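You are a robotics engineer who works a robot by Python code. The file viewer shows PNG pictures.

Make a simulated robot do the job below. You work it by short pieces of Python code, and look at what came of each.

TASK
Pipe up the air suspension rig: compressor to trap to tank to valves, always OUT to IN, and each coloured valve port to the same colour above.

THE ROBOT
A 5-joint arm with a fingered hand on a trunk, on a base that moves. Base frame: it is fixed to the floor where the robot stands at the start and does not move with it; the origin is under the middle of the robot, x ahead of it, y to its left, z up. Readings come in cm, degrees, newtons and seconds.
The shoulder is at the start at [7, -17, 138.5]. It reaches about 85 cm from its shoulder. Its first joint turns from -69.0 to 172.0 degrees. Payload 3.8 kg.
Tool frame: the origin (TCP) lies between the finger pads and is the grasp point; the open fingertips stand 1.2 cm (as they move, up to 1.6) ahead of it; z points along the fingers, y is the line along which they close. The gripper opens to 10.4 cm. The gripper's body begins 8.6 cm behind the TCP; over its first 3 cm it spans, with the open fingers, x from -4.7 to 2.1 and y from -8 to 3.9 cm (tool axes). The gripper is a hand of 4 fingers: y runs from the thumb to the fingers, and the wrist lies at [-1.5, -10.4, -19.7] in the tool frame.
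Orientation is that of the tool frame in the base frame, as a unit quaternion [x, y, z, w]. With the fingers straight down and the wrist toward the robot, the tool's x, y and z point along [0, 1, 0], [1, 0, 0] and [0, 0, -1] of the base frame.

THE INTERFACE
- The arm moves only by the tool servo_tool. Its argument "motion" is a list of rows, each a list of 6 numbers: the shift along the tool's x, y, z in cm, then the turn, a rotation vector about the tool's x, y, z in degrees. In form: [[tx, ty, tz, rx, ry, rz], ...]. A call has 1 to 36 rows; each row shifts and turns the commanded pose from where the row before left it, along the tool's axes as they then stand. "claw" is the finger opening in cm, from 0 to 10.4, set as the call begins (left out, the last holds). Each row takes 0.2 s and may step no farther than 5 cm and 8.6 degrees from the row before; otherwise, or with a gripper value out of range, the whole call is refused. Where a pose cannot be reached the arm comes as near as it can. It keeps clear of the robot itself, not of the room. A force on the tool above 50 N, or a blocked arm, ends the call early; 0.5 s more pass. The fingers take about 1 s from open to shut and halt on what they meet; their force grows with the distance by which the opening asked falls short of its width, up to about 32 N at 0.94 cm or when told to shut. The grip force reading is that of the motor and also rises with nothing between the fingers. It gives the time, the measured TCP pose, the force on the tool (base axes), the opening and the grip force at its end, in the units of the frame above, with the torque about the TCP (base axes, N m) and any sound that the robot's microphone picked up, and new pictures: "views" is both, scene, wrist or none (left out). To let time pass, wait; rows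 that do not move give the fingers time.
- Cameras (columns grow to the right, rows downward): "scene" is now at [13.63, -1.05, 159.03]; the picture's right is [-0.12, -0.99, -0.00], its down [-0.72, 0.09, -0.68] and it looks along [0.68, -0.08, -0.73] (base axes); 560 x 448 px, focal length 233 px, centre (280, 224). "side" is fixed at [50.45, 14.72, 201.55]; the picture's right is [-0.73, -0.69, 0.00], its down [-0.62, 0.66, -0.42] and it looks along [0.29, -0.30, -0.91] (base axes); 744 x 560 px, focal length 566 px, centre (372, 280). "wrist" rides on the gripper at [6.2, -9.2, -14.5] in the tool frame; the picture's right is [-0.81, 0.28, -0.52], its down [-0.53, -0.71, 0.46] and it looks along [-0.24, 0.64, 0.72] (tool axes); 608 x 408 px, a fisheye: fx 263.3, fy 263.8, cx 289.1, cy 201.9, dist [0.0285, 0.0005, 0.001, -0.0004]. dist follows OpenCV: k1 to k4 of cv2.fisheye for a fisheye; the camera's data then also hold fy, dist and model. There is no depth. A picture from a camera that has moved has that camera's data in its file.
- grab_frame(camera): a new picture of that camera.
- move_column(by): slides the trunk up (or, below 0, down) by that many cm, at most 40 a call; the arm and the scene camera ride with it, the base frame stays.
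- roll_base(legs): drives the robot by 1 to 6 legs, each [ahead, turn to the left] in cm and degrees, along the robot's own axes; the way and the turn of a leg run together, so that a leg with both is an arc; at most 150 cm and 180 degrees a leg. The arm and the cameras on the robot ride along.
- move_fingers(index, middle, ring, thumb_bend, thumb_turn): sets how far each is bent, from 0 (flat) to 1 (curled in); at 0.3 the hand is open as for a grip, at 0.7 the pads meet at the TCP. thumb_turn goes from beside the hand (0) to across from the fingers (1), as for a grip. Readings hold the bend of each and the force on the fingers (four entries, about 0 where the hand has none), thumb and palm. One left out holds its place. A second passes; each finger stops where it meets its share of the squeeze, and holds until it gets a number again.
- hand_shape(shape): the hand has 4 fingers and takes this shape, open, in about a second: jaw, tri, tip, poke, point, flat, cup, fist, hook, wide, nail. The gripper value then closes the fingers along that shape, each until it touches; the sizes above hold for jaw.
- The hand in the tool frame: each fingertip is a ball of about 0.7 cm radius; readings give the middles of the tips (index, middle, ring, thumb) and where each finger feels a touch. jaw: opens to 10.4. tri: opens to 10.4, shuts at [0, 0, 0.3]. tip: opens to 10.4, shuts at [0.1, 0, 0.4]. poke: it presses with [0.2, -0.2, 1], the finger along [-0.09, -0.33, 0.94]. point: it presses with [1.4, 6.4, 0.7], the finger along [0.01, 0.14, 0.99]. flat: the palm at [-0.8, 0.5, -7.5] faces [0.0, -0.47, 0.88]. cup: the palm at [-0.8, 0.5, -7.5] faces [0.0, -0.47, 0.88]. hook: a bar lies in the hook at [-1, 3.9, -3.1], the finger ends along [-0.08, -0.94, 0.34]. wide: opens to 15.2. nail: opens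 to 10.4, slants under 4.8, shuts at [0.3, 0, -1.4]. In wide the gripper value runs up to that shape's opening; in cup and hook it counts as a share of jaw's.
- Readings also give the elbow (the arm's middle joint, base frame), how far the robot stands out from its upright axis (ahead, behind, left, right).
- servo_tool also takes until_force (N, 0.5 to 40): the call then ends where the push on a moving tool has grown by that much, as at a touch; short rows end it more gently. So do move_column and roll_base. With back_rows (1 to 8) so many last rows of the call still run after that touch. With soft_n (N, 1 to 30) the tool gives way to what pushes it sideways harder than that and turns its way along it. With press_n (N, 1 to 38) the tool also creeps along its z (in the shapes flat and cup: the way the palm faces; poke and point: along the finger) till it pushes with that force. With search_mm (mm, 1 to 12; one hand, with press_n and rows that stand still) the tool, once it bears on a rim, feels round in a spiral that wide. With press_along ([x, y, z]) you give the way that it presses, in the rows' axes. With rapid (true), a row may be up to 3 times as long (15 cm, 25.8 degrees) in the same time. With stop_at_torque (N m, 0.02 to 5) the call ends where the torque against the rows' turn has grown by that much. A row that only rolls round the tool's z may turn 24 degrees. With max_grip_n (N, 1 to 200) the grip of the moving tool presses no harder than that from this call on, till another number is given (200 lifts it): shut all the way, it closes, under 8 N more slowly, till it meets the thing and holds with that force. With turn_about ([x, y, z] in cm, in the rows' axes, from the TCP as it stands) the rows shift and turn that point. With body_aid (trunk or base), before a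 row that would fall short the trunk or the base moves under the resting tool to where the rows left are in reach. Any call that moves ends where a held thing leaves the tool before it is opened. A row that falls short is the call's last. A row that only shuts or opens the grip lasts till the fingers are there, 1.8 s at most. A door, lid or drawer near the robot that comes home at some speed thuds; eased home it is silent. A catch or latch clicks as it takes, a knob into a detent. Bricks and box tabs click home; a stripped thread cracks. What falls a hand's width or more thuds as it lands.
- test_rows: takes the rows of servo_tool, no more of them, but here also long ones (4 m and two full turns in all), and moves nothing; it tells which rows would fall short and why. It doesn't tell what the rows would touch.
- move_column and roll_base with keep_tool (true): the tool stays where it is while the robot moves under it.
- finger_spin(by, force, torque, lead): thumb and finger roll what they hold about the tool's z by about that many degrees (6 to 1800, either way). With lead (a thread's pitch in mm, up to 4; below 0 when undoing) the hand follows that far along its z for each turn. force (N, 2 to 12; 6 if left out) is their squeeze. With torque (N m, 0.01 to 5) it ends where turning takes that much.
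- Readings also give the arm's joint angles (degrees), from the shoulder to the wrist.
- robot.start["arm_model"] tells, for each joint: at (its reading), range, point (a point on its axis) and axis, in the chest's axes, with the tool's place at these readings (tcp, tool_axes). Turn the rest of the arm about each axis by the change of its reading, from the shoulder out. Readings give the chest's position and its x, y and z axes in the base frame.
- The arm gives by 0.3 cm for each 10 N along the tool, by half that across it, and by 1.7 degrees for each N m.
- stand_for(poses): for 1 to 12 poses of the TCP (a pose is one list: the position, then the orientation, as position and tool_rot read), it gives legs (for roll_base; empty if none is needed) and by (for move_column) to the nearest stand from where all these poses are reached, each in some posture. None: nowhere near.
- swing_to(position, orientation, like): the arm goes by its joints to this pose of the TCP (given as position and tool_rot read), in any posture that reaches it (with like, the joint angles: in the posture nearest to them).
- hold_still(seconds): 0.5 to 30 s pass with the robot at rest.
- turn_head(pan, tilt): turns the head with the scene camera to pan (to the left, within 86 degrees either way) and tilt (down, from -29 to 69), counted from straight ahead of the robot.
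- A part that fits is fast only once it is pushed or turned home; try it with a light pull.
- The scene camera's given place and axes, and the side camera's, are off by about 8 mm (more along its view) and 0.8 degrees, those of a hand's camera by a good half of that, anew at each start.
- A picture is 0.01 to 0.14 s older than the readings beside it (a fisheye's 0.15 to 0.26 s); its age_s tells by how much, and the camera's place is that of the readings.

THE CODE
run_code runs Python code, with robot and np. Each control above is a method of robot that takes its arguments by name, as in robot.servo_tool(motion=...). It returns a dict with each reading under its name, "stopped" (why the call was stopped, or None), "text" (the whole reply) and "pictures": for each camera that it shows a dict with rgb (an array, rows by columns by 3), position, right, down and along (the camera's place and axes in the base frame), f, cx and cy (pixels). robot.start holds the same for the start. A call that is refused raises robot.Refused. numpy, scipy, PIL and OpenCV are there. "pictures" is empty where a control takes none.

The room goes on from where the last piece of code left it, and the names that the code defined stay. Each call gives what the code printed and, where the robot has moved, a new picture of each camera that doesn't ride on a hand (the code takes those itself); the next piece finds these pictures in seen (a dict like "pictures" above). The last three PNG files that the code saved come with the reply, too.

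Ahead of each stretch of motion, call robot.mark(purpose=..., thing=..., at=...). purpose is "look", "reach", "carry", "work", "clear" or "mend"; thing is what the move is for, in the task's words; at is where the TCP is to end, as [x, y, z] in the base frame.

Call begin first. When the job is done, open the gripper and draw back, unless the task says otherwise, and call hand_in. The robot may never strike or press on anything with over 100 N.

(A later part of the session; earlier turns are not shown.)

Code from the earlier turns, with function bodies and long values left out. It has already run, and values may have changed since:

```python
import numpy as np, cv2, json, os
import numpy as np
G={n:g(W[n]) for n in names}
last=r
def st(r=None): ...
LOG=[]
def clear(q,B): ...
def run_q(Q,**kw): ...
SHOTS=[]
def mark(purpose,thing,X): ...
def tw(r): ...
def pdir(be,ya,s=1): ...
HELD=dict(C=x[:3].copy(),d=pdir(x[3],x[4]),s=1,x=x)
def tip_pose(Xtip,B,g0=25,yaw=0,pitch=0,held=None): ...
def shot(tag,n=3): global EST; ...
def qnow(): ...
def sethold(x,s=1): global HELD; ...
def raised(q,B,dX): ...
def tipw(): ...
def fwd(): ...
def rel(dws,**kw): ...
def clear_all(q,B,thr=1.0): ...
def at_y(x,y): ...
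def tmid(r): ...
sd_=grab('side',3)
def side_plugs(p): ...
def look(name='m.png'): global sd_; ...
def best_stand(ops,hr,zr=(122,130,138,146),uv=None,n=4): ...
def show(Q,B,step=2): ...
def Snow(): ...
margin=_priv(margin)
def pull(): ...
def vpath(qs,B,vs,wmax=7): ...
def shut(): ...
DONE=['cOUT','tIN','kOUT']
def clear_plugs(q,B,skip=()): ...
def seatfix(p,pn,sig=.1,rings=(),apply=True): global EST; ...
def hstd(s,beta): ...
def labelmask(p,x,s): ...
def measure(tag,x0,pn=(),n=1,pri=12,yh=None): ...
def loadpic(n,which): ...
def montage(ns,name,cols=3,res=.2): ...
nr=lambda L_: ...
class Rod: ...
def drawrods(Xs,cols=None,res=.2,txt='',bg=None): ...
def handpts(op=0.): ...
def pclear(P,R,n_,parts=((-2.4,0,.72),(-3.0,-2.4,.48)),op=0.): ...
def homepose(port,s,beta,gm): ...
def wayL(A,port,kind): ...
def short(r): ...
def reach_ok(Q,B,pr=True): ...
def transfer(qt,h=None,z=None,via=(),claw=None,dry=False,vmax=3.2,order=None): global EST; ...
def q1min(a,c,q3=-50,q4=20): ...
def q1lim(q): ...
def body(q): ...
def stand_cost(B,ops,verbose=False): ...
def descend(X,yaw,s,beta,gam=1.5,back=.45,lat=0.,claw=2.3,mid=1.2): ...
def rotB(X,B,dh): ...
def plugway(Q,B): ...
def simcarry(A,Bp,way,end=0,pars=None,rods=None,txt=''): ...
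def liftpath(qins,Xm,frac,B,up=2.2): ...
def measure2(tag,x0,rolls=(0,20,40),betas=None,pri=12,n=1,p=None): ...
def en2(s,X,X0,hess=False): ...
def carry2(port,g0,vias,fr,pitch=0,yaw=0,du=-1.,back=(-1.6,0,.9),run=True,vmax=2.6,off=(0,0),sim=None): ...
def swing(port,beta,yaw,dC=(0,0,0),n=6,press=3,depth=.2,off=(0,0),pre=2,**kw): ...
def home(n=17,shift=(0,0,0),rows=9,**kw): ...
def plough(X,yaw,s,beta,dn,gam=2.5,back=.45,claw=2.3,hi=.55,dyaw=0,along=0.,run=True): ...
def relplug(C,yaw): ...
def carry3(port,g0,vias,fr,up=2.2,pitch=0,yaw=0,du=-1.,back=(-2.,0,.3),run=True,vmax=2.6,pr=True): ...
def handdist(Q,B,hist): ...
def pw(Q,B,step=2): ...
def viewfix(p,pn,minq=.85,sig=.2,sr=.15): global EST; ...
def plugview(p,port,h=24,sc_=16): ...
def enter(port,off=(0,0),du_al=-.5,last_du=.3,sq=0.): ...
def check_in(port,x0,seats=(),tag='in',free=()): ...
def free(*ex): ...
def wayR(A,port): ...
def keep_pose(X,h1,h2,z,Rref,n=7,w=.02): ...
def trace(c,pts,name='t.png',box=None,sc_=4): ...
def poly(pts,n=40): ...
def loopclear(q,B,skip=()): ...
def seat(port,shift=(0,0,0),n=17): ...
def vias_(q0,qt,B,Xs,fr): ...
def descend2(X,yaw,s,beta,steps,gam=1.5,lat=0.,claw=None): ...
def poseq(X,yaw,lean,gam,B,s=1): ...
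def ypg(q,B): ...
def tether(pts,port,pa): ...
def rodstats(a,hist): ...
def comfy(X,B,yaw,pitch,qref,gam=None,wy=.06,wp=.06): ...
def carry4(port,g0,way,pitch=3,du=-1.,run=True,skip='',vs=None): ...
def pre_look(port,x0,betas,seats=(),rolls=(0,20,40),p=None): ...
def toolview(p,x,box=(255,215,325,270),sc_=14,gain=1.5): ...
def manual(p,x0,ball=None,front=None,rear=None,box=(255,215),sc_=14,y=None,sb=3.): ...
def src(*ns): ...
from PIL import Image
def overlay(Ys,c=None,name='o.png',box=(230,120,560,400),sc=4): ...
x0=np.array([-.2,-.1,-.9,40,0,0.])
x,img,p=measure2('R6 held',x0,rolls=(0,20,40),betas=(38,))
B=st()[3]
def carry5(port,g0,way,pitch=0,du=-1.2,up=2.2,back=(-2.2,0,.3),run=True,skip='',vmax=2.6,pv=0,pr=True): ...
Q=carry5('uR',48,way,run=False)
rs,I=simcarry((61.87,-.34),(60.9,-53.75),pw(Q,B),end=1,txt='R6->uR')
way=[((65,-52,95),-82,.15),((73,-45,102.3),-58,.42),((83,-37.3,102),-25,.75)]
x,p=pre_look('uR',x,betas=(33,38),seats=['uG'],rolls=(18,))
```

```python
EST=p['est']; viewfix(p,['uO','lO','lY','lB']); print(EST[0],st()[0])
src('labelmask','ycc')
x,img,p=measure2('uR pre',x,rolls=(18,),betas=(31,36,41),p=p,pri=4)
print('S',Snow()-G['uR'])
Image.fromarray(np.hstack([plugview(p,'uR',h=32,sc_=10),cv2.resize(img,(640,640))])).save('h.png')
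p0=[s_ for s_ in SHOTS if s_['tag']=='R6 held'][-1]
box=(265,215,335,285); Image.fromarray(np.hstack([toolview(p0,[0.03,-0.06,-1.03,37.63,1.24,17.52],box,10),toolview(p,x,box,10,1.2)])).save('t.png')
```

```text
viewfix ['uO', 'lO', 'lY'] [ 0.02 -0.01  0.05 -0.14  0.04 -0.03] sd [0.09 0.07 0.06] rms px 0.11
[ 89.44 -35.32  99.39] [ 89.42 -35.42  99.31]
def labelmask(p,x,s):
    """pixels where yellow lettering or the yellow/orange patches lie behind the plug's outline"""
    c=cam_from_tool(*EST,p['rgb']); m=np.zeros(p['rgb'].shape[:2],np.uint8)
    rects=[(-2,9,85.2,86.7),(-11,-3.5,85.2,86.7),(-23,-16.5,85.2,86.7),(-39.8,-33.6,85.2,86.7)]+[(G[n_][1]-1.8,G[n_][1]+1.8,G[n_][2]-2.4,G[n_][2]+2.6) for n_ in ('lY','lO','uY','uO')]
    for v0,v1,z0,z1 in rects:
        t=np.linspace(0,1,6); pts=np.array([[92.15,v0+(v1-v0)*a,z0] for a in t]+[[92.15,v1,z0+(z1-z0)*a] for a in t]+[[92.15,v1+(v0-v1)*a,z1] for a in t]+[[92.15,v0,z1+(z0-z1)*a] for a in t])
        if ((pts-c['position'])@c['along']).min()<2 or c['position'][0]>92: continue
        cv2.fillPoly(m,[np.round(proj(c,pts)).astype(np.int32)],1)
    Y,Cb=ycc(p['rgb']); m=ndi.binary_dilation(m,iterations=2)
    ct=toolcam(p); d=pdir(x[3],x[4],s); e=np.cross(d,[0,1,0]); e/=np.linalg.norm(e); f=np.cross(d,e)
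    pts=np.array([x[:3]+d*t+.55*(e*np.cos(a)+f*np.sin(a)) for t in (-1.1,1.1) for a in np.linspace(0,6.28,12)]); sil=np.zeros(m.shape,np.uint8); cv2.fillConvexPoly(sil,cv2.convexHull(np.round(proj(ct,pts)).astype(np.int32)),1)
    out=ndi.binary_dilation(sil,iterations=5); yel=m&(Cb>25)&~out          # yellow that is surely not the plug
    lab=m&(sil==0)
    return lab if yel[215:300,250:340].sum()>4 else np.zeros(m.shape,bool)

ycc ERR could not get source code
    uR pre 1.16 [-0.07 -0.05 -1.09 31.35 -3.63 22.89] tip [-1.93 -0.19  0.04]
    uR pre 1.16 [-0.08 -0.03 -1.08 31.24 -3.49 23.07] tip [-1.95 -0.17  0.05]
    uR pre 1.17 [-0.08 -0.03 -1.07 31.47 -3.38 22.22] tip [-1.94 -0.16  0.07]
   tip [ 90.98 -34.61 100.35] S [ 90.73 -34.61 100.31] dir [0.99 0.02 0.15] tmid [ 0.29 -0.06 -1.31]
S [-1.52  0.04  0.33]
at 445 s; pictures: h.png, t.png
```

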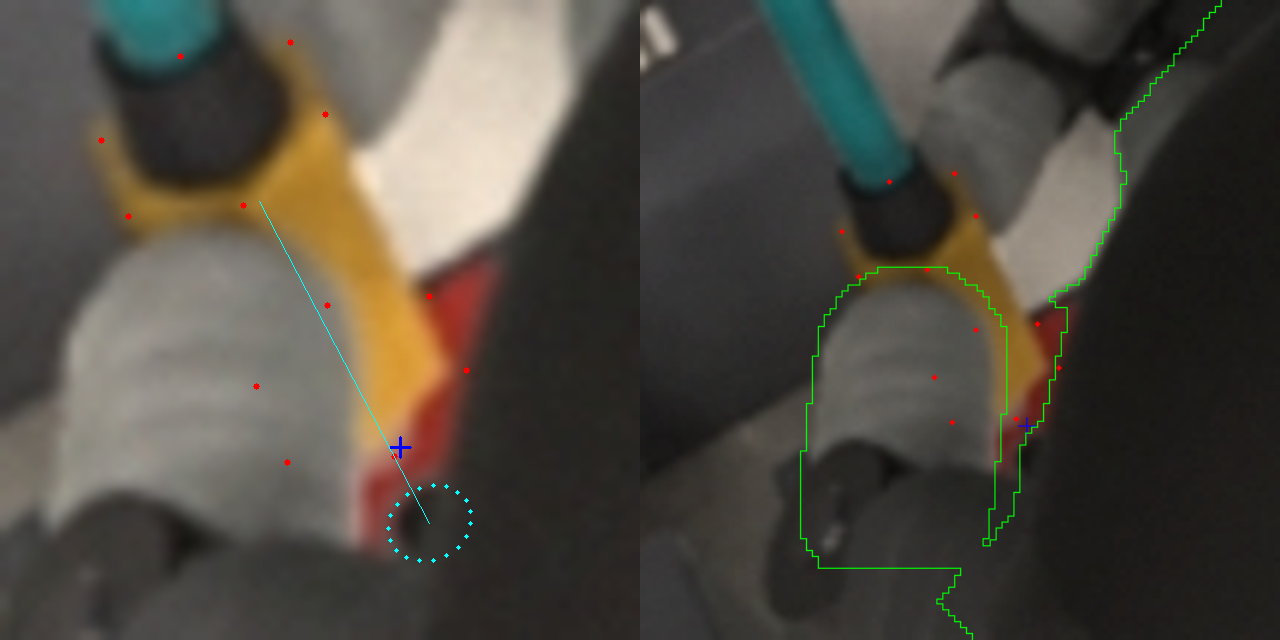

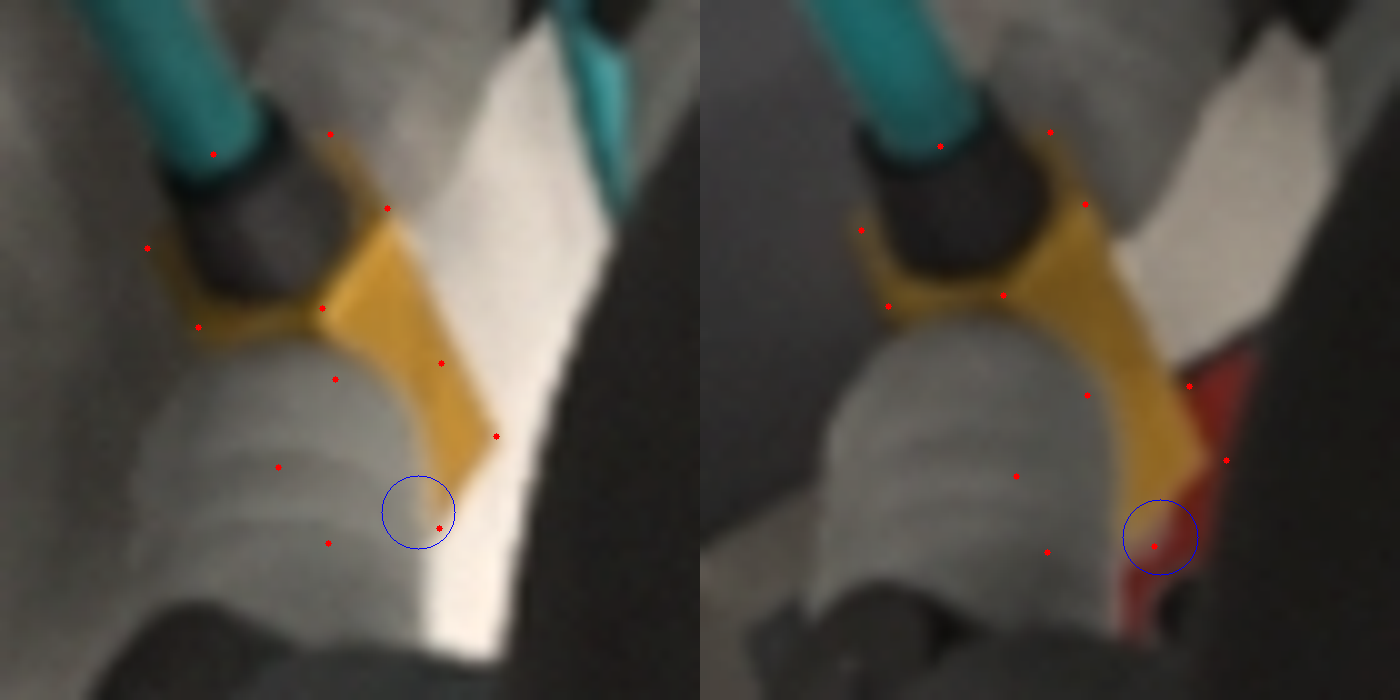

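```python
def unlabel(p):
    q=dict(p); I=p['rgb'].astype(float); R_,G_,B_=I[...,0],I[...,1],I[...,2]
    I2=np.stack([np.minimum(R_,1.45*G_),np.minimum(G_,np.maximum(R_,B_)),B_],-1); q['rgb']=I2.astype(np.uint8); return q
pu=unlabel(p)
x,img,_=measure2('uR pre',x,rolls=(18,),betas=(31,36,41),p=pu,pri=6)
t=tmid(last); x=at_y(x,.6*(t[1]-.02)+.4*min(x[1],t[1]+.05)); sethold(x,-1)
print(x,'S',Snow()-G['uR'],'dir',EST[1]@HELD['d'])
ims=seatfix(pu,['uG','lG','lP'],apply=False)
Image.fromarray(np.hstack([toolview(p,x,box,10,1.2),cv2.resize(plugview(p,'uR',h=32,sc_=10),(700,700))])).save('t.png')
```

```text
uR pre 0.58 [-0.04 -0.02 -1.05 33.4  -3.04 23.77] tip [-1.87 -0.14  0.16]
    uR pre 0.58 [-0.04 -0.02 -1.05 33.34 -3.1  23.82] tip [-1.87 -0.14  0.15]
    uR pre 0.58 [-0.06 -0.01 -1.02 33.29 -3.45 23.69] tip [-1.89 -0.14  0.18]
   tip [ 90.99 -34.68 100.22] S [ 90.75 -34.68 100.19] dir [0.99 0.01 0.12] tmid [ 0.29 -0.06 -1.31]
[-0.02 -0.05 -1.1  33.4  -3.04 23.77] S [-1.55 -0.03  0.25] dir [0.99 0.01 0.12]
   seat uG [-0.06  0.03 -0.11] roll 29 cost 1.55
   seat lG [-0.04  0.11 -0.06] roll 29 cost 0.76
   seat lP [-0.11  0.06 -0.1 ] roll 32 cost 3.14
   seatfix [ 0.04 -0.05  0.09]
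at 445 s; pictures: t.png
```

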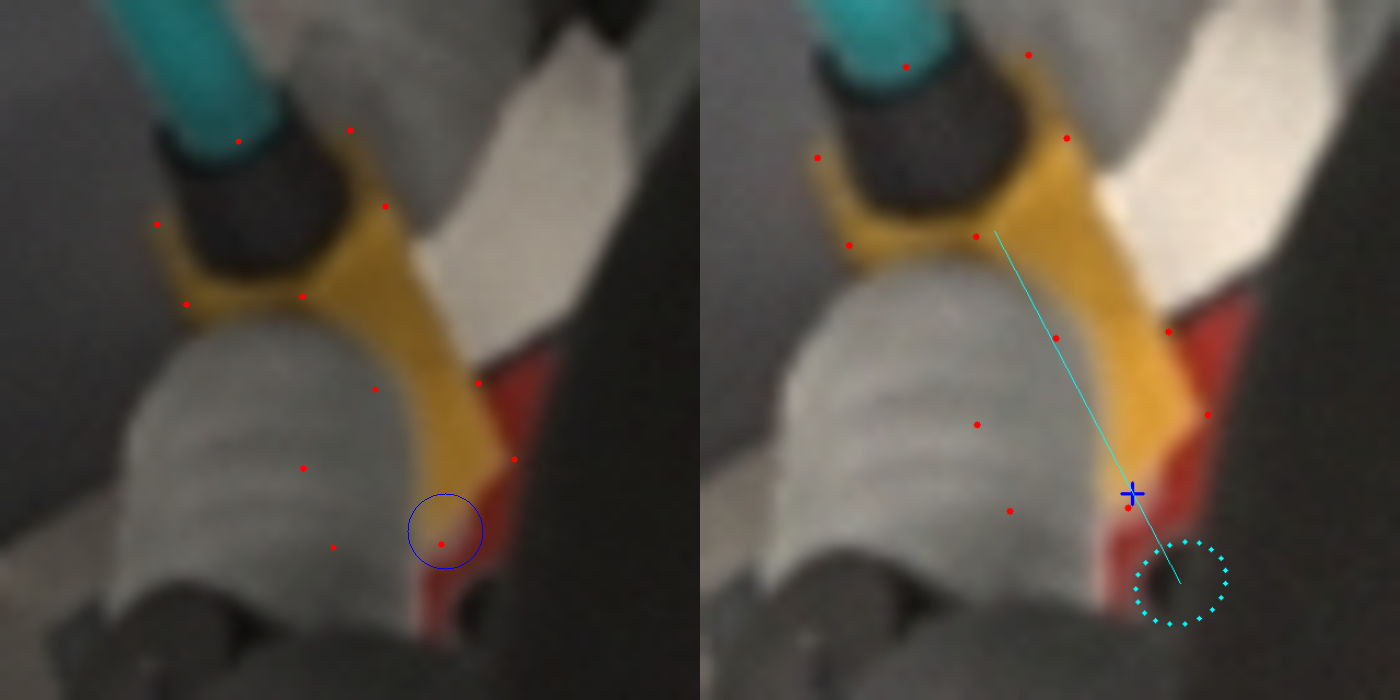

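```python
x[3]=34.; sethold(x,-1); B=st()[3]
for be in (34,38,42):
    hT=dict(C=x[:3],d=pdir(be,0,-1),s=-1); oe=tip_pose(G['uR']+[1,0,0],B,48,held=hT); print(be,clear_all(oe['q'],B,.6),oe['q'].round(0))
mark('work','plug into the red upper port',EST[0]+[2.2,0,-.2])
r=enter('uR',sq=0.)
p=shot('uR in',1); viewfix(p,['uO','lO','lY','lB']); x,img,_=measure2('uR in',x,rolls=(x[5],),p=unlabel(p),pri=6); t=tmid(last); x=at_y(x,.5*(t[1]-.03)+.5*min(x[1],t[1]+.05)); sethold(x,-1)
print('hold',x,'tip-port',tipw()-G['uR'],'S',Snow()-G['uR'],'dir',EST[1]@HELD['d']); Image.fromarray(plugview(p,'uR')).save('h.png')
```

```text
34 [(8, 11, -0.26)] [  47.    6.   85. -106. -114.]
38 [(8, 11, -0.03)] [  45.    6.   88. -104. -117.]
42 [(8, 11, 0.22)] [  43.    6.   91. -102. -120.]
   clear [(8, 11, 0.48)] (4.6, 'uG', [0.2, -3.8, -2.2]) dir [ 0.99 -0.    0.11] [  43.    6.   90. -103. -115.] body 21.4
t=447.8 stop=stopped in row 9: the force on the tool changed by as much as was asked; the commanded pose now lies on the row's line, as far along as the tool got P=[ 90.86 -35.36  99.03] q=[  42.9    5.7   91.4 -103.2 -115. ] B=[ 24.02 -11.96   2.81 122.58] F=[-1.7  0.5 -1.3] w=0.72 gf=17.1 {'touch': [[0.17, 0.49, -1.18], None, None, [0.17, -0.79, -1.21]], "joints allow a turn about the tool's z of": [0.0, 0.0], 'stopped in row 9': "the force on the tool changed by as much as was asked; the commanded pose now lies on the row's line, as far along as the tool got"}
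   err [-0.35 -0.09 -0.12] [-0.11 -0.14  0.09]
   touch w [array([ 90.01, -34.41,  99.19]), None, None, array([ 89.95, -35.25, 100.16])] balls [array([ 89.82, -33.96,  98.85]), array([ 89.66, -35.47, 100.65])] ff [15.7, 0.0, 0.1, 0.0, 15.2, 0.1]
   S-port [-0.13 -0.09 -0.12]
   viewfix ['uO', 'lO', 'lY'] [ 0.08  0.09  0.05 -0.08  0.04 -0.02] sd [0.09 0.08 0.06] rms px 0.07
    uR in 0.34 [-0.01 -0.14 -1.16 32.68 -3.22 24.9 ] tip [-1.85 -0.26  0.02]
   tip [ 92.4  -34.58 100.1 ] S [ 92.15 -34.58 100.07] dir [0.99 0.01 0.13] tmid [ 0.17 -0.15 -1.19]
hold [ 0.01 -0.16 -1.19 32.68 -3.22 24.9 ] tip-port [0.12 0.07 0.15] S [-0.13  0.07  0.12] dir [0.99 0.01 0.13]
at 448 s; pictures: scene, side, h.png
```

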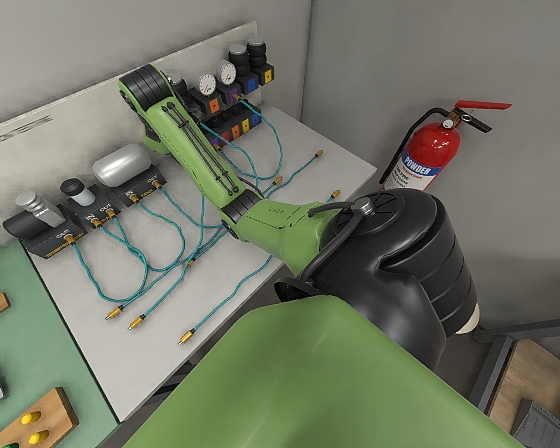

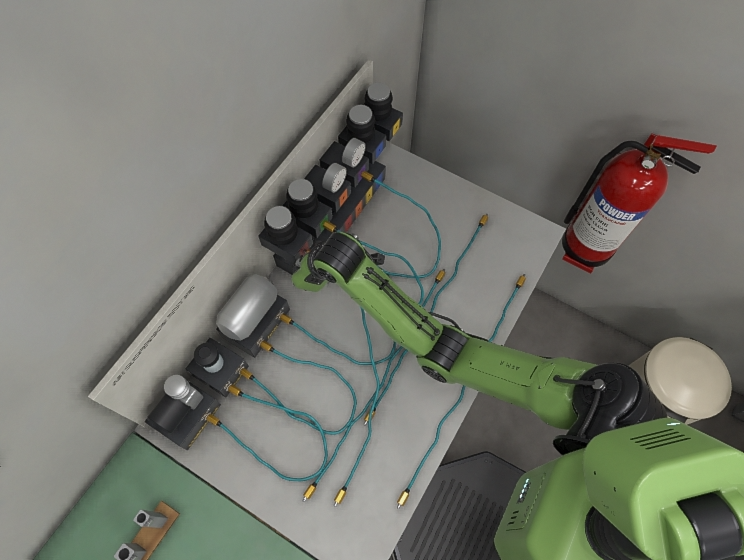

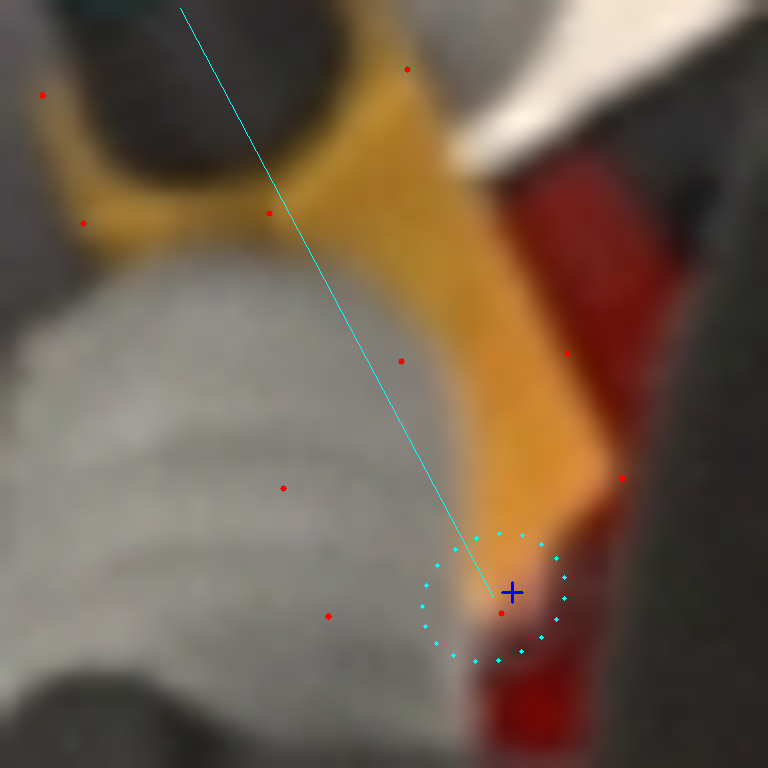

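```python
u0=st()[0][0]
r=rel([[0,-.02,-.03]]*2+[[0,0,0]]*2,press_n=5,press_along=fwd(),max_grip_n=13); tw(r); print('sank',st()[0][0]-u0)
p=shot('uR in',1); viewfix(p,['uO','lO','lY','lB']); x,img,_=measure2('uR in',x,rolls=(x[5],),p=unlabel(p),pri=6); t=tmid(last); x=at_y(x,.5*(t[1]-.03)+.5*min(x[1],t[1]+.05)); sethold(x,-1)
print('hold',x,'tip-port',tipw()-G['uR'],'S',Snow()-G['uR'],'dir',EST[1]@HELD['d']); Image.fromarray(plugview(p,'uR')).save('h.png')
```

```text
t=448.9 stop=None P=[ 90.9  -35.36  98.99] q=[  42.9    5.7   91.1 -103.  -115. ] B=[ 23.99 -11.96   2.8  122.57] F=[-3.3  0.5 -1.3] w=0.72 gf=13.2 {'mean force': [-2.62, -0.52, -0.11], 'touch': [[0.14, 0.5, -1.15], None, None, [0.2, -0.79, -1.11]], "joints allow a turn about the tool's z of": [0.0, 0.0]}
   touch w [array([ 90.09, -34.4 ,  99.14]), None, None, array([ 90.02, -35.32, 100.05])] balls [array([ 89.86, -33.96,  98.81]), array([ 89.7 , -35.47, 100.6 ])] ff [13.3, 0.0, 0.0, 0.0, 13.2, 0.0]
sank 0.0411997760282361
   viewfix ['uO', 'lO', 'lY'] [ 0.11  0.08  0.11 -0.1   0.04 -0.01] sd [0.09 0.08 0.06] rms px 0.08
    uR in 0.33 [-0.   -0.11 -1.1  30.46 -3.56 26.03] tip [-1.89 -0.25  0.01]
   tip [ 92.46 -34.56 100.1 ] S [ 92.22 -34.57 100.06] dir [0.99 0.04 0.16] tmid [ 0.17 -0.15 -1.13]
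hold [ 0.02 -0.14 -1.14 30.46 -3.56 26.03] tip-port [0.17 0.09 0.16] S [-0.08  0.08  0.12] dir [0.99 0.04 0.16]
at 449 s; pictures: scene, side, h.png
```

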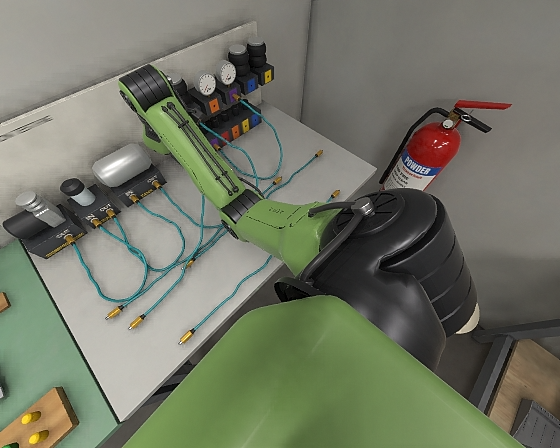

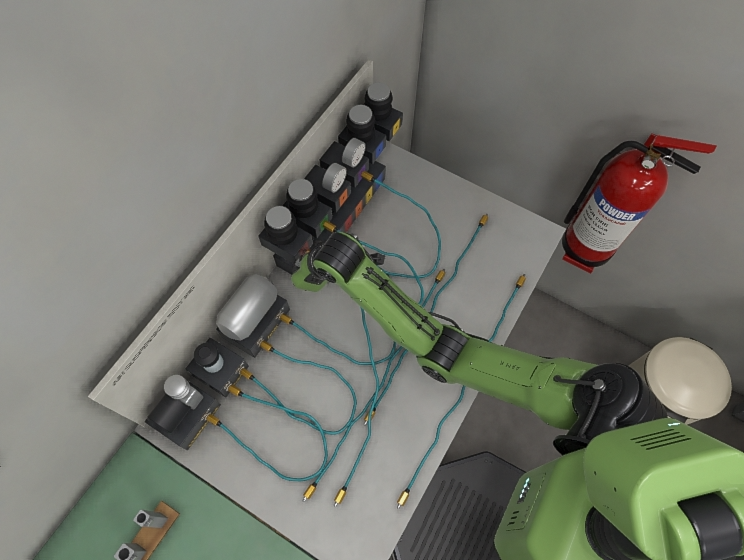

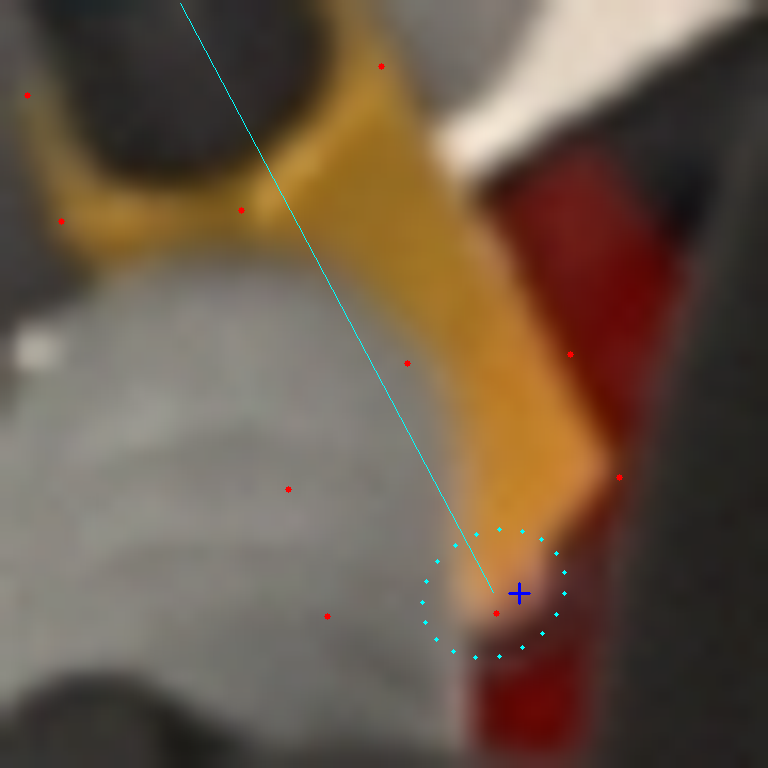

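```python
r=rel([[-.14,0,-.02],[-.03,-.07,-.1],[.08,0,0],[.1,0,0],[.1,0,0],[.1,0,0],[.1,0,0],[.1,0,0]],until_force=2.5,max_grip_n=200); tw(r)
p=shot('uR in',1); viewfix(p,['uO','lO','lY','lB']); x,img,_=measure2('uR in',x,rolls=(x[5],),p=unlabel(p),pri=6); t=tmid(last); x=at_y(x,.5*(t[1]-.03)+.5*min(x[1],t[1]+.05)); sethold(x,-1)
print('hold',x,'tip-port',tipw()-G['uR'],'S',Snow()-G['uR'],'dir',EST[1]@HELD['d']); Image.fromarray(plugview(p,'uR')).save('h.png')
```

```text
t=450.6 stop=stopped in row 5: the force on the tool changed by as much as was asked; the commanded pose now lies on the row's line, as far along as the tool got P=[ 90.9  -35.38  99.03] q=[  42.8    5.7   91.3 -103.  -115. ] B=[ 24.02 -11.96   2.81 122.58] F=[0.3 1.4 1.7] w=0.7 gf=19.1 {'touch': [[0.22, 0.47, -1.19], None, None, [0.17, -0.83, -1.08]], "joints allow a turn about the tool's z of": [0.0, 0.0], 'stopped in row 5': "the force on the tool changed by as much as was asked; the commanded pose now lies on the row's line, as far along as the tool got"}
   touch w [array([ 90.01, -34.46,  99.19]), None, None, array([ 90.07, -35.37, 100.12])] balls [array([ 89.75, -34.01,  98.8 ]), array([ 89.7 , -35.49, 100.64])] ff [15.8, 0.0, 0.0, 0.1, 17.2, 0.1]
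   viewfix ['uO', 'lO', 'lY'] [ 0.11  0.1   0.02 -0.09  0.04 -0.01] sd [0.09 0.08 0.06] rms px 0.08
    uR in 0.34 [ 0.   -0.15 -1.15 29.34 -3.76 26.71] tip [-1.9  -0.29 -0.07]
   tip [ 92.42 -34.53 100.11] S [ 92.17 -34.54 100.07] dir [0.98 0.05 0.18] tmid [ 0.2  -0.18 -1.14]
hold [ 0.03 -0.18 -1.19 29.34 -3.76 26.71] tip-port [0.12 0.12 0.17] S [-0.12  0.11  0.13] dir [0.98 0.05 0.18]
at 451 s; pictures: scene, side, h.png
```

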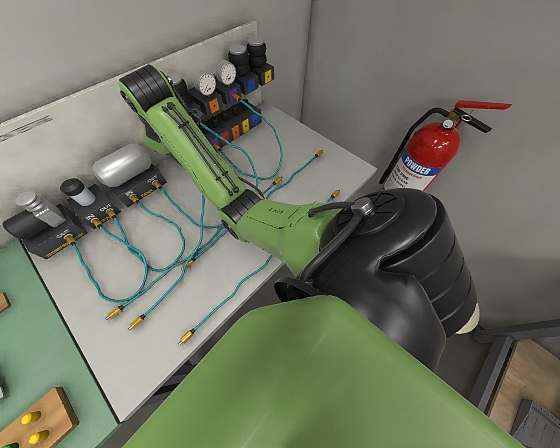

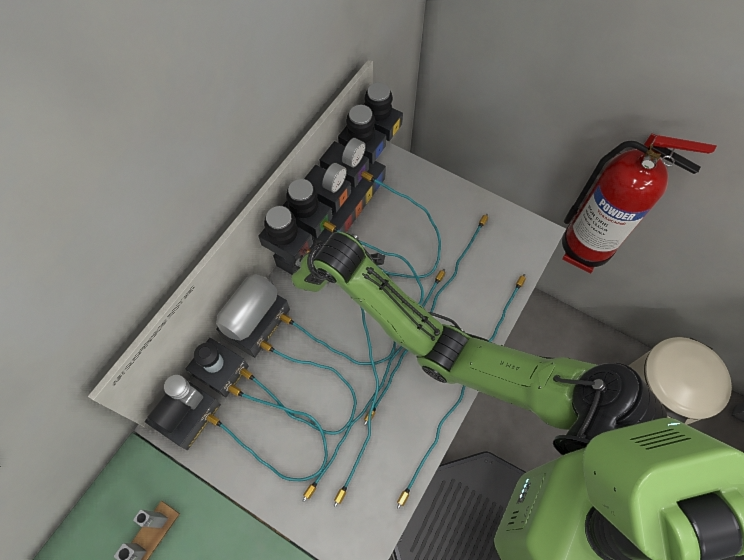

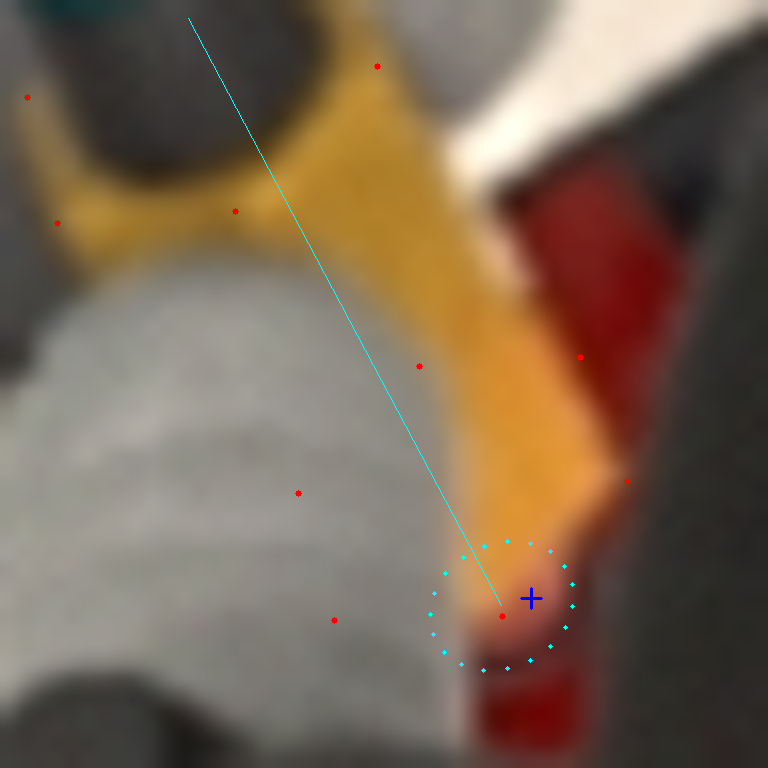

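```python
d_=tipw()-G['uR']
r,xs=swing('uR',40,-1,n=6,press=3.5,depth=d_[0]+.05,off=(.07,.1),pre=1,max_grip_n=12)
p=shot('uR in',1); viewfix(p,['uO','lO','lY','lB']); x,img,_=measure2('uR in',xs,rolls=(x[5],),betas=(32,39),p=unlabel(p),pri=6); t=tmid(last); x=at_y(x,.5*(t[1]-.03)+.5*min(x[1],t[1]+.05)); sethold(x,-1)
print('hold',x,'tip-port',tipw()-G['uR'],'S',Snow()-G['uR'],'dir',EST[1]@HELD['d']); Image.fromarray(plugview(p,'uR')).save('h.png')
```

```text
swing C [ 0.02 -0.18 -1.16] gam 49.6 dP [0.   0.09 0.34] rot [-1.7  1.3  3.3] home [(8, 11, 0.03)] (4.75, 'uG', [0.2, -3.8, -2.2])
t=452.5 stop=None P=[ 90.97 -35.16  99.12] q=[  43.5    5.6   90.5 -104.2 -118.7] B=[ 23.99 -11.99   2.8  122.58] F=[-2.9 -2.1 -1.6] w=0.75 gf=12.2 {'touch': [[0.26, 0.49, -1.2], None, None, [0.12, -0.79, -1.22]], "joints allow a turn about the tool's z of": [0.0, 0.0]}
   err [-0.02 -0.04 -0.24] [ 0.1   0.27 -0.26]
   touch w [array([ 90.  , -34.28,  99.25]), None, None, array([ 90.11, -35.03, 100.29])] balls [array([ 89.82, -33.91,  98.96]), array([ 89.8 , -35.3 , 100.72])] ff [12.5, 0.0, 0.0, 0.0, 12.3, 0.0]
   viewfix ['uO', 'lO', 'lY'] [ 0.07 -0.06  0.01 -0.12  0.03 -0.01] sd [0.09 0.08 0.06] rms px 0.1
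    uR in 0.51 [-0.03 -0.12 -1.07 32.51 -5.18 24.78] tip [-1.86 -0.32  0.1 ]
    uR in 0.51 [-0.04 -0.11 -1.05 32.47 -5.51 24.04] tip [-1.88 -0.32  0.12]
   tip [ 92.56 -34.54 100.09] S [ 92.31 -34.55 100.06] dir [0.99 0.05 0.13] tmid [ 0.19 -0.15 -1.21]
hold [-0.   -0.15 -1.12 32.51 -5.18 24.78] tip-port [0.26 0.11 0.15] S [0.02 0.1  0.12] dir [0.99 0.05 0.13]
at 453 s; pictures: scene, side, h.png
```

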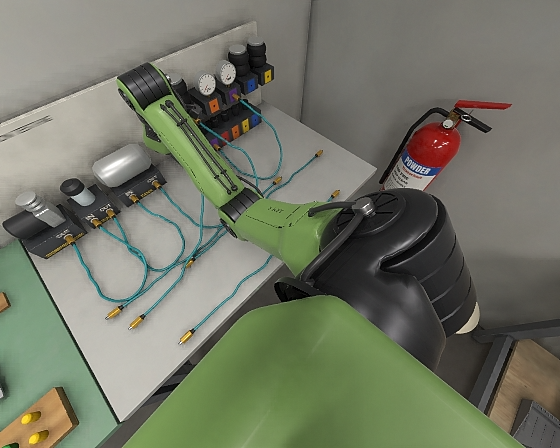

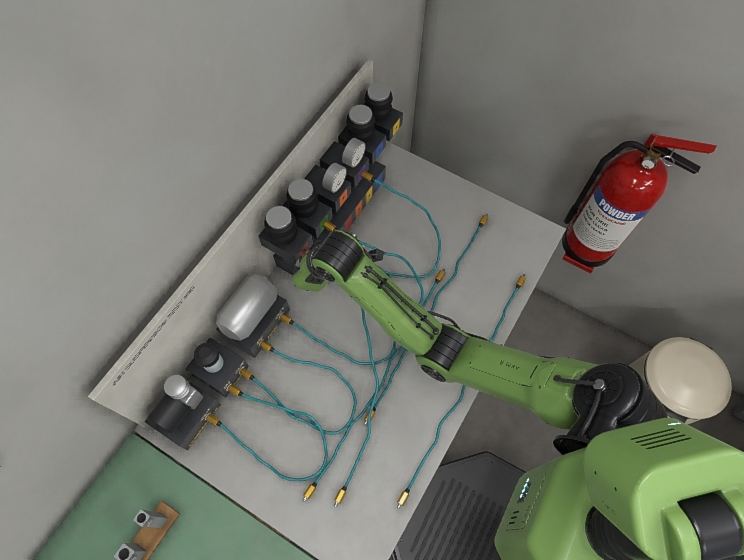

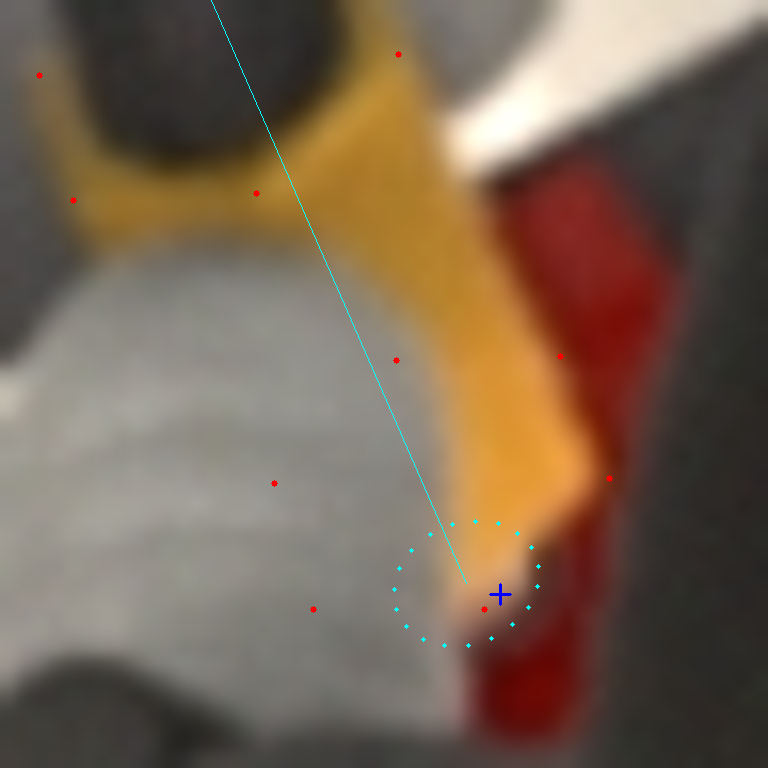

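```python
u0=st()[0][0]
r=rel([[0,0,.1]]*3+[[0,0,0]],press_n=5,press_along=fwd(),max_grip_n=12); tw(r); print('sank',st()[0][0]-u0)
P_,R_=st()[:2]; print('pinch',P_+R_@tmid(r))
r=seat('uR',shift=(0,0,.06),n=18); print(r.get('snapped'))
p=shot('uR in',1); Image.fromarray(np.clip(p['rgb']*1.3,0,255).astype(np.uint8)).resize((1216,816),Image.LANCZOS).save('w.png')
```

```text
t=453.6 stop=None P=[ 90.97 -35.16  99.38] q=[  43.9    5.6   90.4 -104.7 -118.7] B=[ 24.   -11.97   2.81 122.57] F=[-4.3  1.2 -3.6] w=0.75 gf=11.7 {'touch': [[0.09, 0.56, -1.01], None, None, [0.19, -0.77, -1.28]], "joints allow a turn about the tool's z of": [0.0, 0.0]}
   touch w [array([ 90.24, -34.26,  99.43]), None, None, array([ 90.03, -35.02, 100.54])] balls [array([ 89.81, -33.91,  99.22]), array([ 89.83, -35.27, 100.99])] ff [14.0, 0.0, 0.0, 0.0, 11.4, 0.0]
sank 0.0
pinch [ 90.13 -34.64  99.99]
t=454.6 stop=None P=[ 91.14 -35.15  99.38] q=[  44.1    5.5   89.9 -104.5 -118.8] B=[ 23.95 -12.15   2.8  122.61] F=[-6.5  0.5 -4.2] w=0.67 gf=32.3 {'mean force': [-6.63, -0.26, -3.07], 'touch': [[0.02, 0.52, -0.91], None, None, [0.04, -0.83, -1.02]], "joints allow a turn about the tool's z of": [0.0, 0.0]}
   touch w [array([ 90.53, -34.29,  99.44]), None, None, array([ 90.48, -35.12, 100.52])] balls [array([ 89.98, -33.92,  99.1 ]), array([ 90.  , -35.19, 100.95])] ff [30.4, 0.0, 0.1, 0.0, 27.3, 0.0]
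   sank 0.17 None
None
at 455 s; pictures: scene, side, w.png
```

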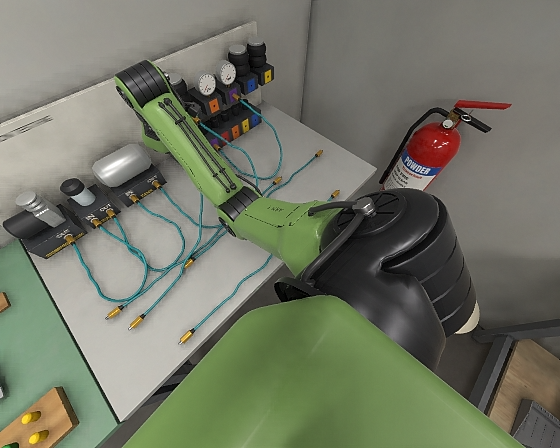

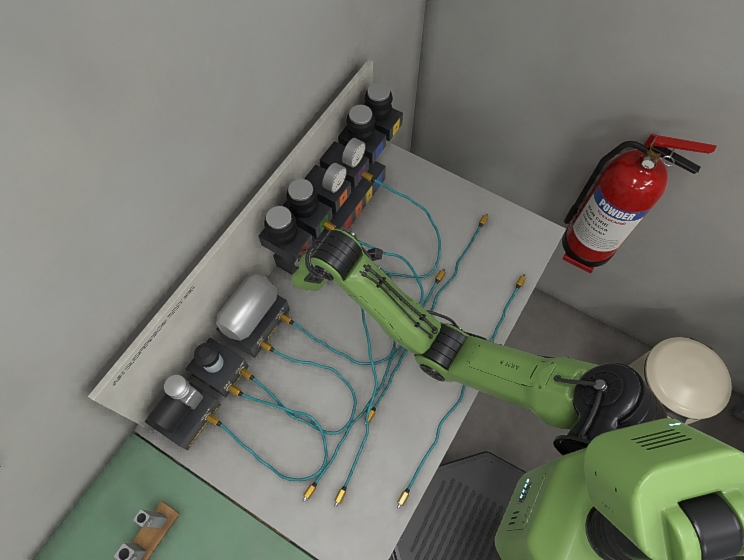

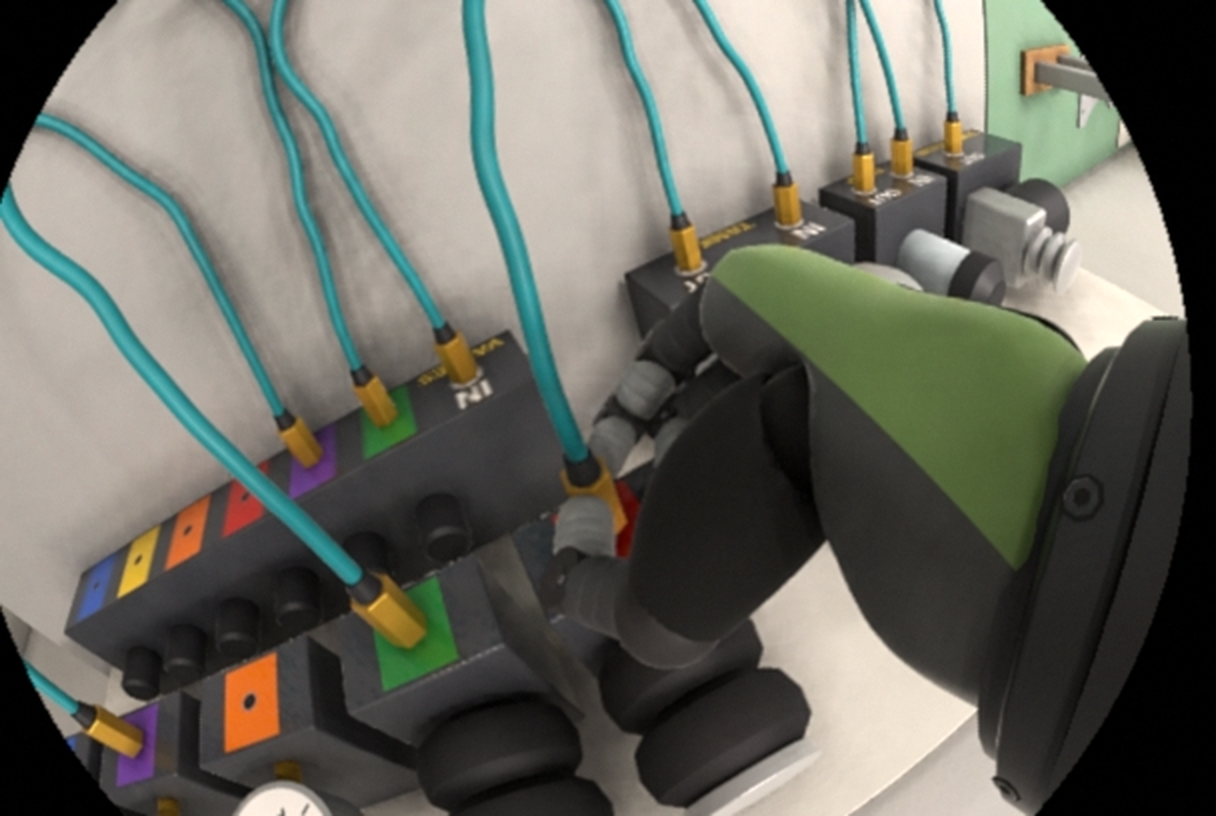

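```python
viewfix(p,['uO','lO','lY','lB']); x,img,_=measure2('uR in',x,rolls=(x[5],),betas=(32,39),p=unlabel(p),pri=6); t=tmid(last); x=at_y(x,.5*(t[1]-.03)+.5*min(x[1],t[1]+.05)); sethold(x,-1)
print('hold',x,'tip-port',tipw()-G['uR'],'C',EST[0]+EST[1]@HELD['C']-G['uR'],'dir',EST[1]@HELD['d'])
assert (tipw()-G['uR'])[0]>.25
r=home(17,(0,0,-.03),8)
if r.get('heard')=='snap': r=pull(); tw(r); print('SNAPPED')
```

```text
viewfix ['uO', 'lO', 'lY'] [ 0.02 -0.02  0.04 -0.11  0.03 -0.02] sd [0.09 0.08 0.06] rms px 0.08
    uR in 0.39 [ 0.08 -0.13 -1.11 39.32 -2.68 27.91] tip [-1.62 -0.23  0.27]
    uR in 0.43 [ 0.1  -0.17 -1.19 39.23 -2.21 22.7 ] tip [-1.59 -0.26  0.2 ]
   tip [ 92.59 -34.65 100.11] S [ 92.34 -34.64 100.11] dir [ 1.   -0.01  0.02] tmid [ 0.03 -0.15 -0.97]
hold [ 0.1  -0.16 -1.15 39.32 -2.68 27.91] tip-port [0.3  0.   0.17] C [-1.89  0.03  0.13] dir [ 1.   -0.01  0.02]
t=456.4 stop=None P=[ 91.69 -35.05  99.52] q=[  45.1    5.4   87.8 -103.5 -118.9] B=[ 23.79 -12.01   2.8  122.66] F=[-13.8   1.   -4.1] w=0.68 gf=32.1 {'mean force': [-10.7, -0.81, -3.81], 'touch': [[0.0, 0.5, -0.9], None, None, [0.1, -0.72, -0.99]], "joints allow a turn about the tool's z of": [0.0, 0.0], 'heard': 'snap'}
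   touch w [array([ 91.1 , -34.21,  99.6 ]), None, None, array([ 91.  , -35.  , 100.54])] balls [array([ 90.53, -33.82,  99.24]), array([ 90.43, -35.14, 101.01])] ff [31.4, 0.0, 0.0, 0.0, 27.9, 0.0]
t=458.0 stop=None P=[ 91.4  -35.2   99.54] q=[  44.4    5.5   89.5 -104.  -118.9] B=[ 24.17 -11.94   2.81 122.64] F=[ 4.6  0.8 -1.6] w=0.45 gf=32.3 {'mean force': [1.68, 0.65, -2.81], 'touch': [[0.07, 0.58, -0.92], None, None, [0.16, -0.66, -1.01]], "joints allow a turn about the tool's z of": [0.0, 0.0]}
   pull: moved -0.29 F [ 1.8  0.3 -2.8]
   touch w [array([ 90.75, -34.33,  99.54]), None, None, array([ 90.65, -35.13, 100.49])] balls [array([ 90.32, -34.06,  99.25]), array([ 90.28, -35.4 , 101.06])] ff [27.5, 0.1, 0.0, 0.0, 25.6, 0.1]
SNAPPED
at 458 s; pictures: scene, side
```

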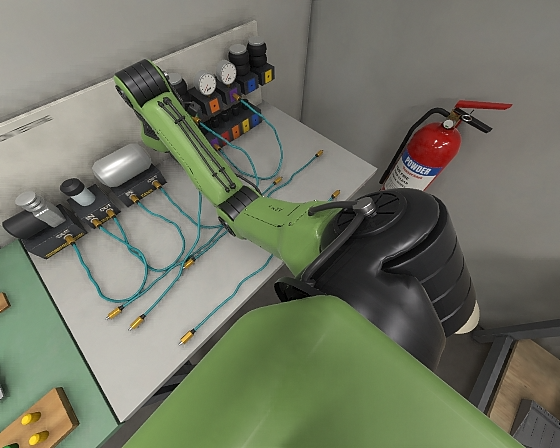

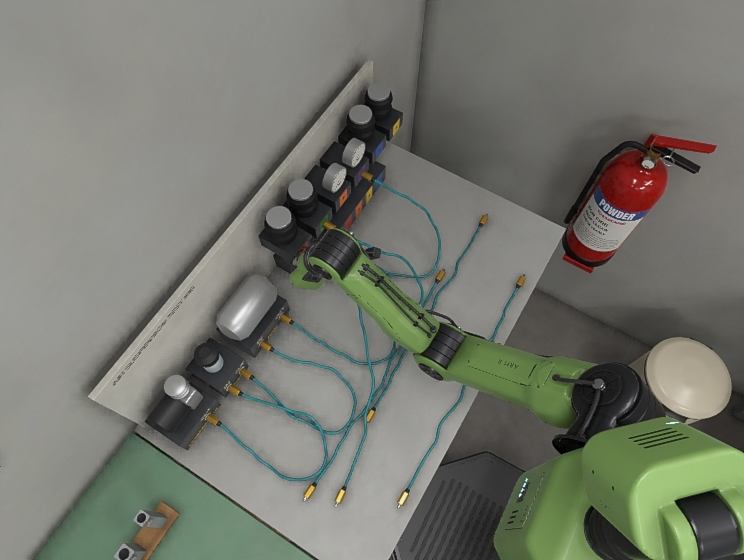

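```python
DONE.append('uR'); look()
sp=side_plugs(sd_); L6=min(sp,key=lambda a:np.linalg.norm(np.array(a[0])-[61.5,-1])); print(L6)
ops=[('pick',L6[0],L6[1],1,27)]
bs=best_stand(ops,range(20,75,4),(118,124,130,136,142,148),n=14); print(bs)
for c_,h_,z_ in bs[:4]:
    print(h_,z_); stand_cost((*st()[3][:2],h_,z_),ops,True)
for z_ in (124,130,136,142):
    for h_ in (-10,-5,0,5):
        o=tip_pose(G['lR']+[1,0,0],np.array([24,-12,h_,z_]),20,held=hstd(1,26))
        if o: print(z_,h_,round(o['gam'],1),o['q'].round(0),clear_all(o['q'],np.array([24,-12,h_,z_]),.8),clear_plugs(o['q'],np.array([24,-12,h_,z_]))[:2],round(body(o['q'])))
```

```text
[([91.49, 1.6], 1.0, 88), ([91.46, -5.52], 1.0, 88), ([67.86, -50.96], 89.0, 61), ([67.06, 2.54], 86.0, 98), ([66.16, -69.3], 93.0, 50), ([64.81, -16.03], 100.0, 71), ([61.63, 0.07], 94.0, 97), ([51.73, -59.41], 92.0, 60), ([51.15, -6.04], 98.0, 46)]
([61.63, 0.07], 94.0, 97)
[(0.3, 36, 148), (1.0, 40, 148), (1.8, 40, 130), (2.0, 32, 148), (2.0, 44, 130), (2.3, 44, 136), (2.5, 40, 136), (2.6, 44, 142), (2.7, 44, 148), (2.9, 40, 142), (4.4, 48, 130), (5.2, 48, 136), (5.6, 48, 142), (5.7, 48, 148)]
36 148
  pick [61.6  0.1] True [1.1 0.  0.4] [-19.  -2.  87. -24.  39.] 14.9 body 3.4
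40 148
  pick [61.6  0.1] True [2.5 0.1 0.9] [-21.   1.  88. -23.  44.] 14.9 body 4.8
40 130
  pick [61.6  0.1] True [2.3 0.1 0.8] [-27.   2. 129. -58.  45.] 10.7 body 2.5
32 148
  pick [61.6  0.1] True [-0.2 -0.  -0.1] [-18.  -5.  86. -25.  34.] 15.0 body 1.9
124 -10 26.7 [ 49.  10.  51. -77.  88.] [(17, 13, 0.2)] (1.38, 'lP') 27
124 -5 23.0 [ 44.  15.  58. -79.  90.] [(17, 13, 0.2)] (1.14, 'lP') 31
124 0 19.0 [ 39.  21.  65. -81.  93.] [(17, 13, 0.2)] (0.86, 'lP') 35
124 5 14.5 [ 34.  26.  70. -83.  96.] [(17, 13, 0.38)] (0.57, 'lP') 40
130 -10 27.3 [ 50.   9.  37. -64.  88.] [(17, 13, 0.2)] (1.42, 'lP') 26
130 -5 23.9 [ 44.  14.  47. -68.  91.] [(17, 13, 0.2)] (1.19, 'lP') 30
130 0 20.1 [ 38.  19.  55. -71.  94.] [(17, 13, 0.2)] (0.94, 'lP') 34
130 5 16.1 [ 33.  25.  61. -72.  97.] [(17, 13, 0.24)] (0.68, 'lP') 38
136 -5 25.5 [ 50.  13.  23. -50.  90.] [(17, 13, 0.2)] (1.3, 'lP') 30
136 0 21.8 [ 41.  18.  38. -57.  94.] [(17, 13, 0.2)] (1.06, 'lP') 33
136 5 18.2 [ 35.  23.  46. -60.  98.] [(17, 13, 0.2)] (0.81, 'lP') 37
at 458 s; pictures: m.png
```

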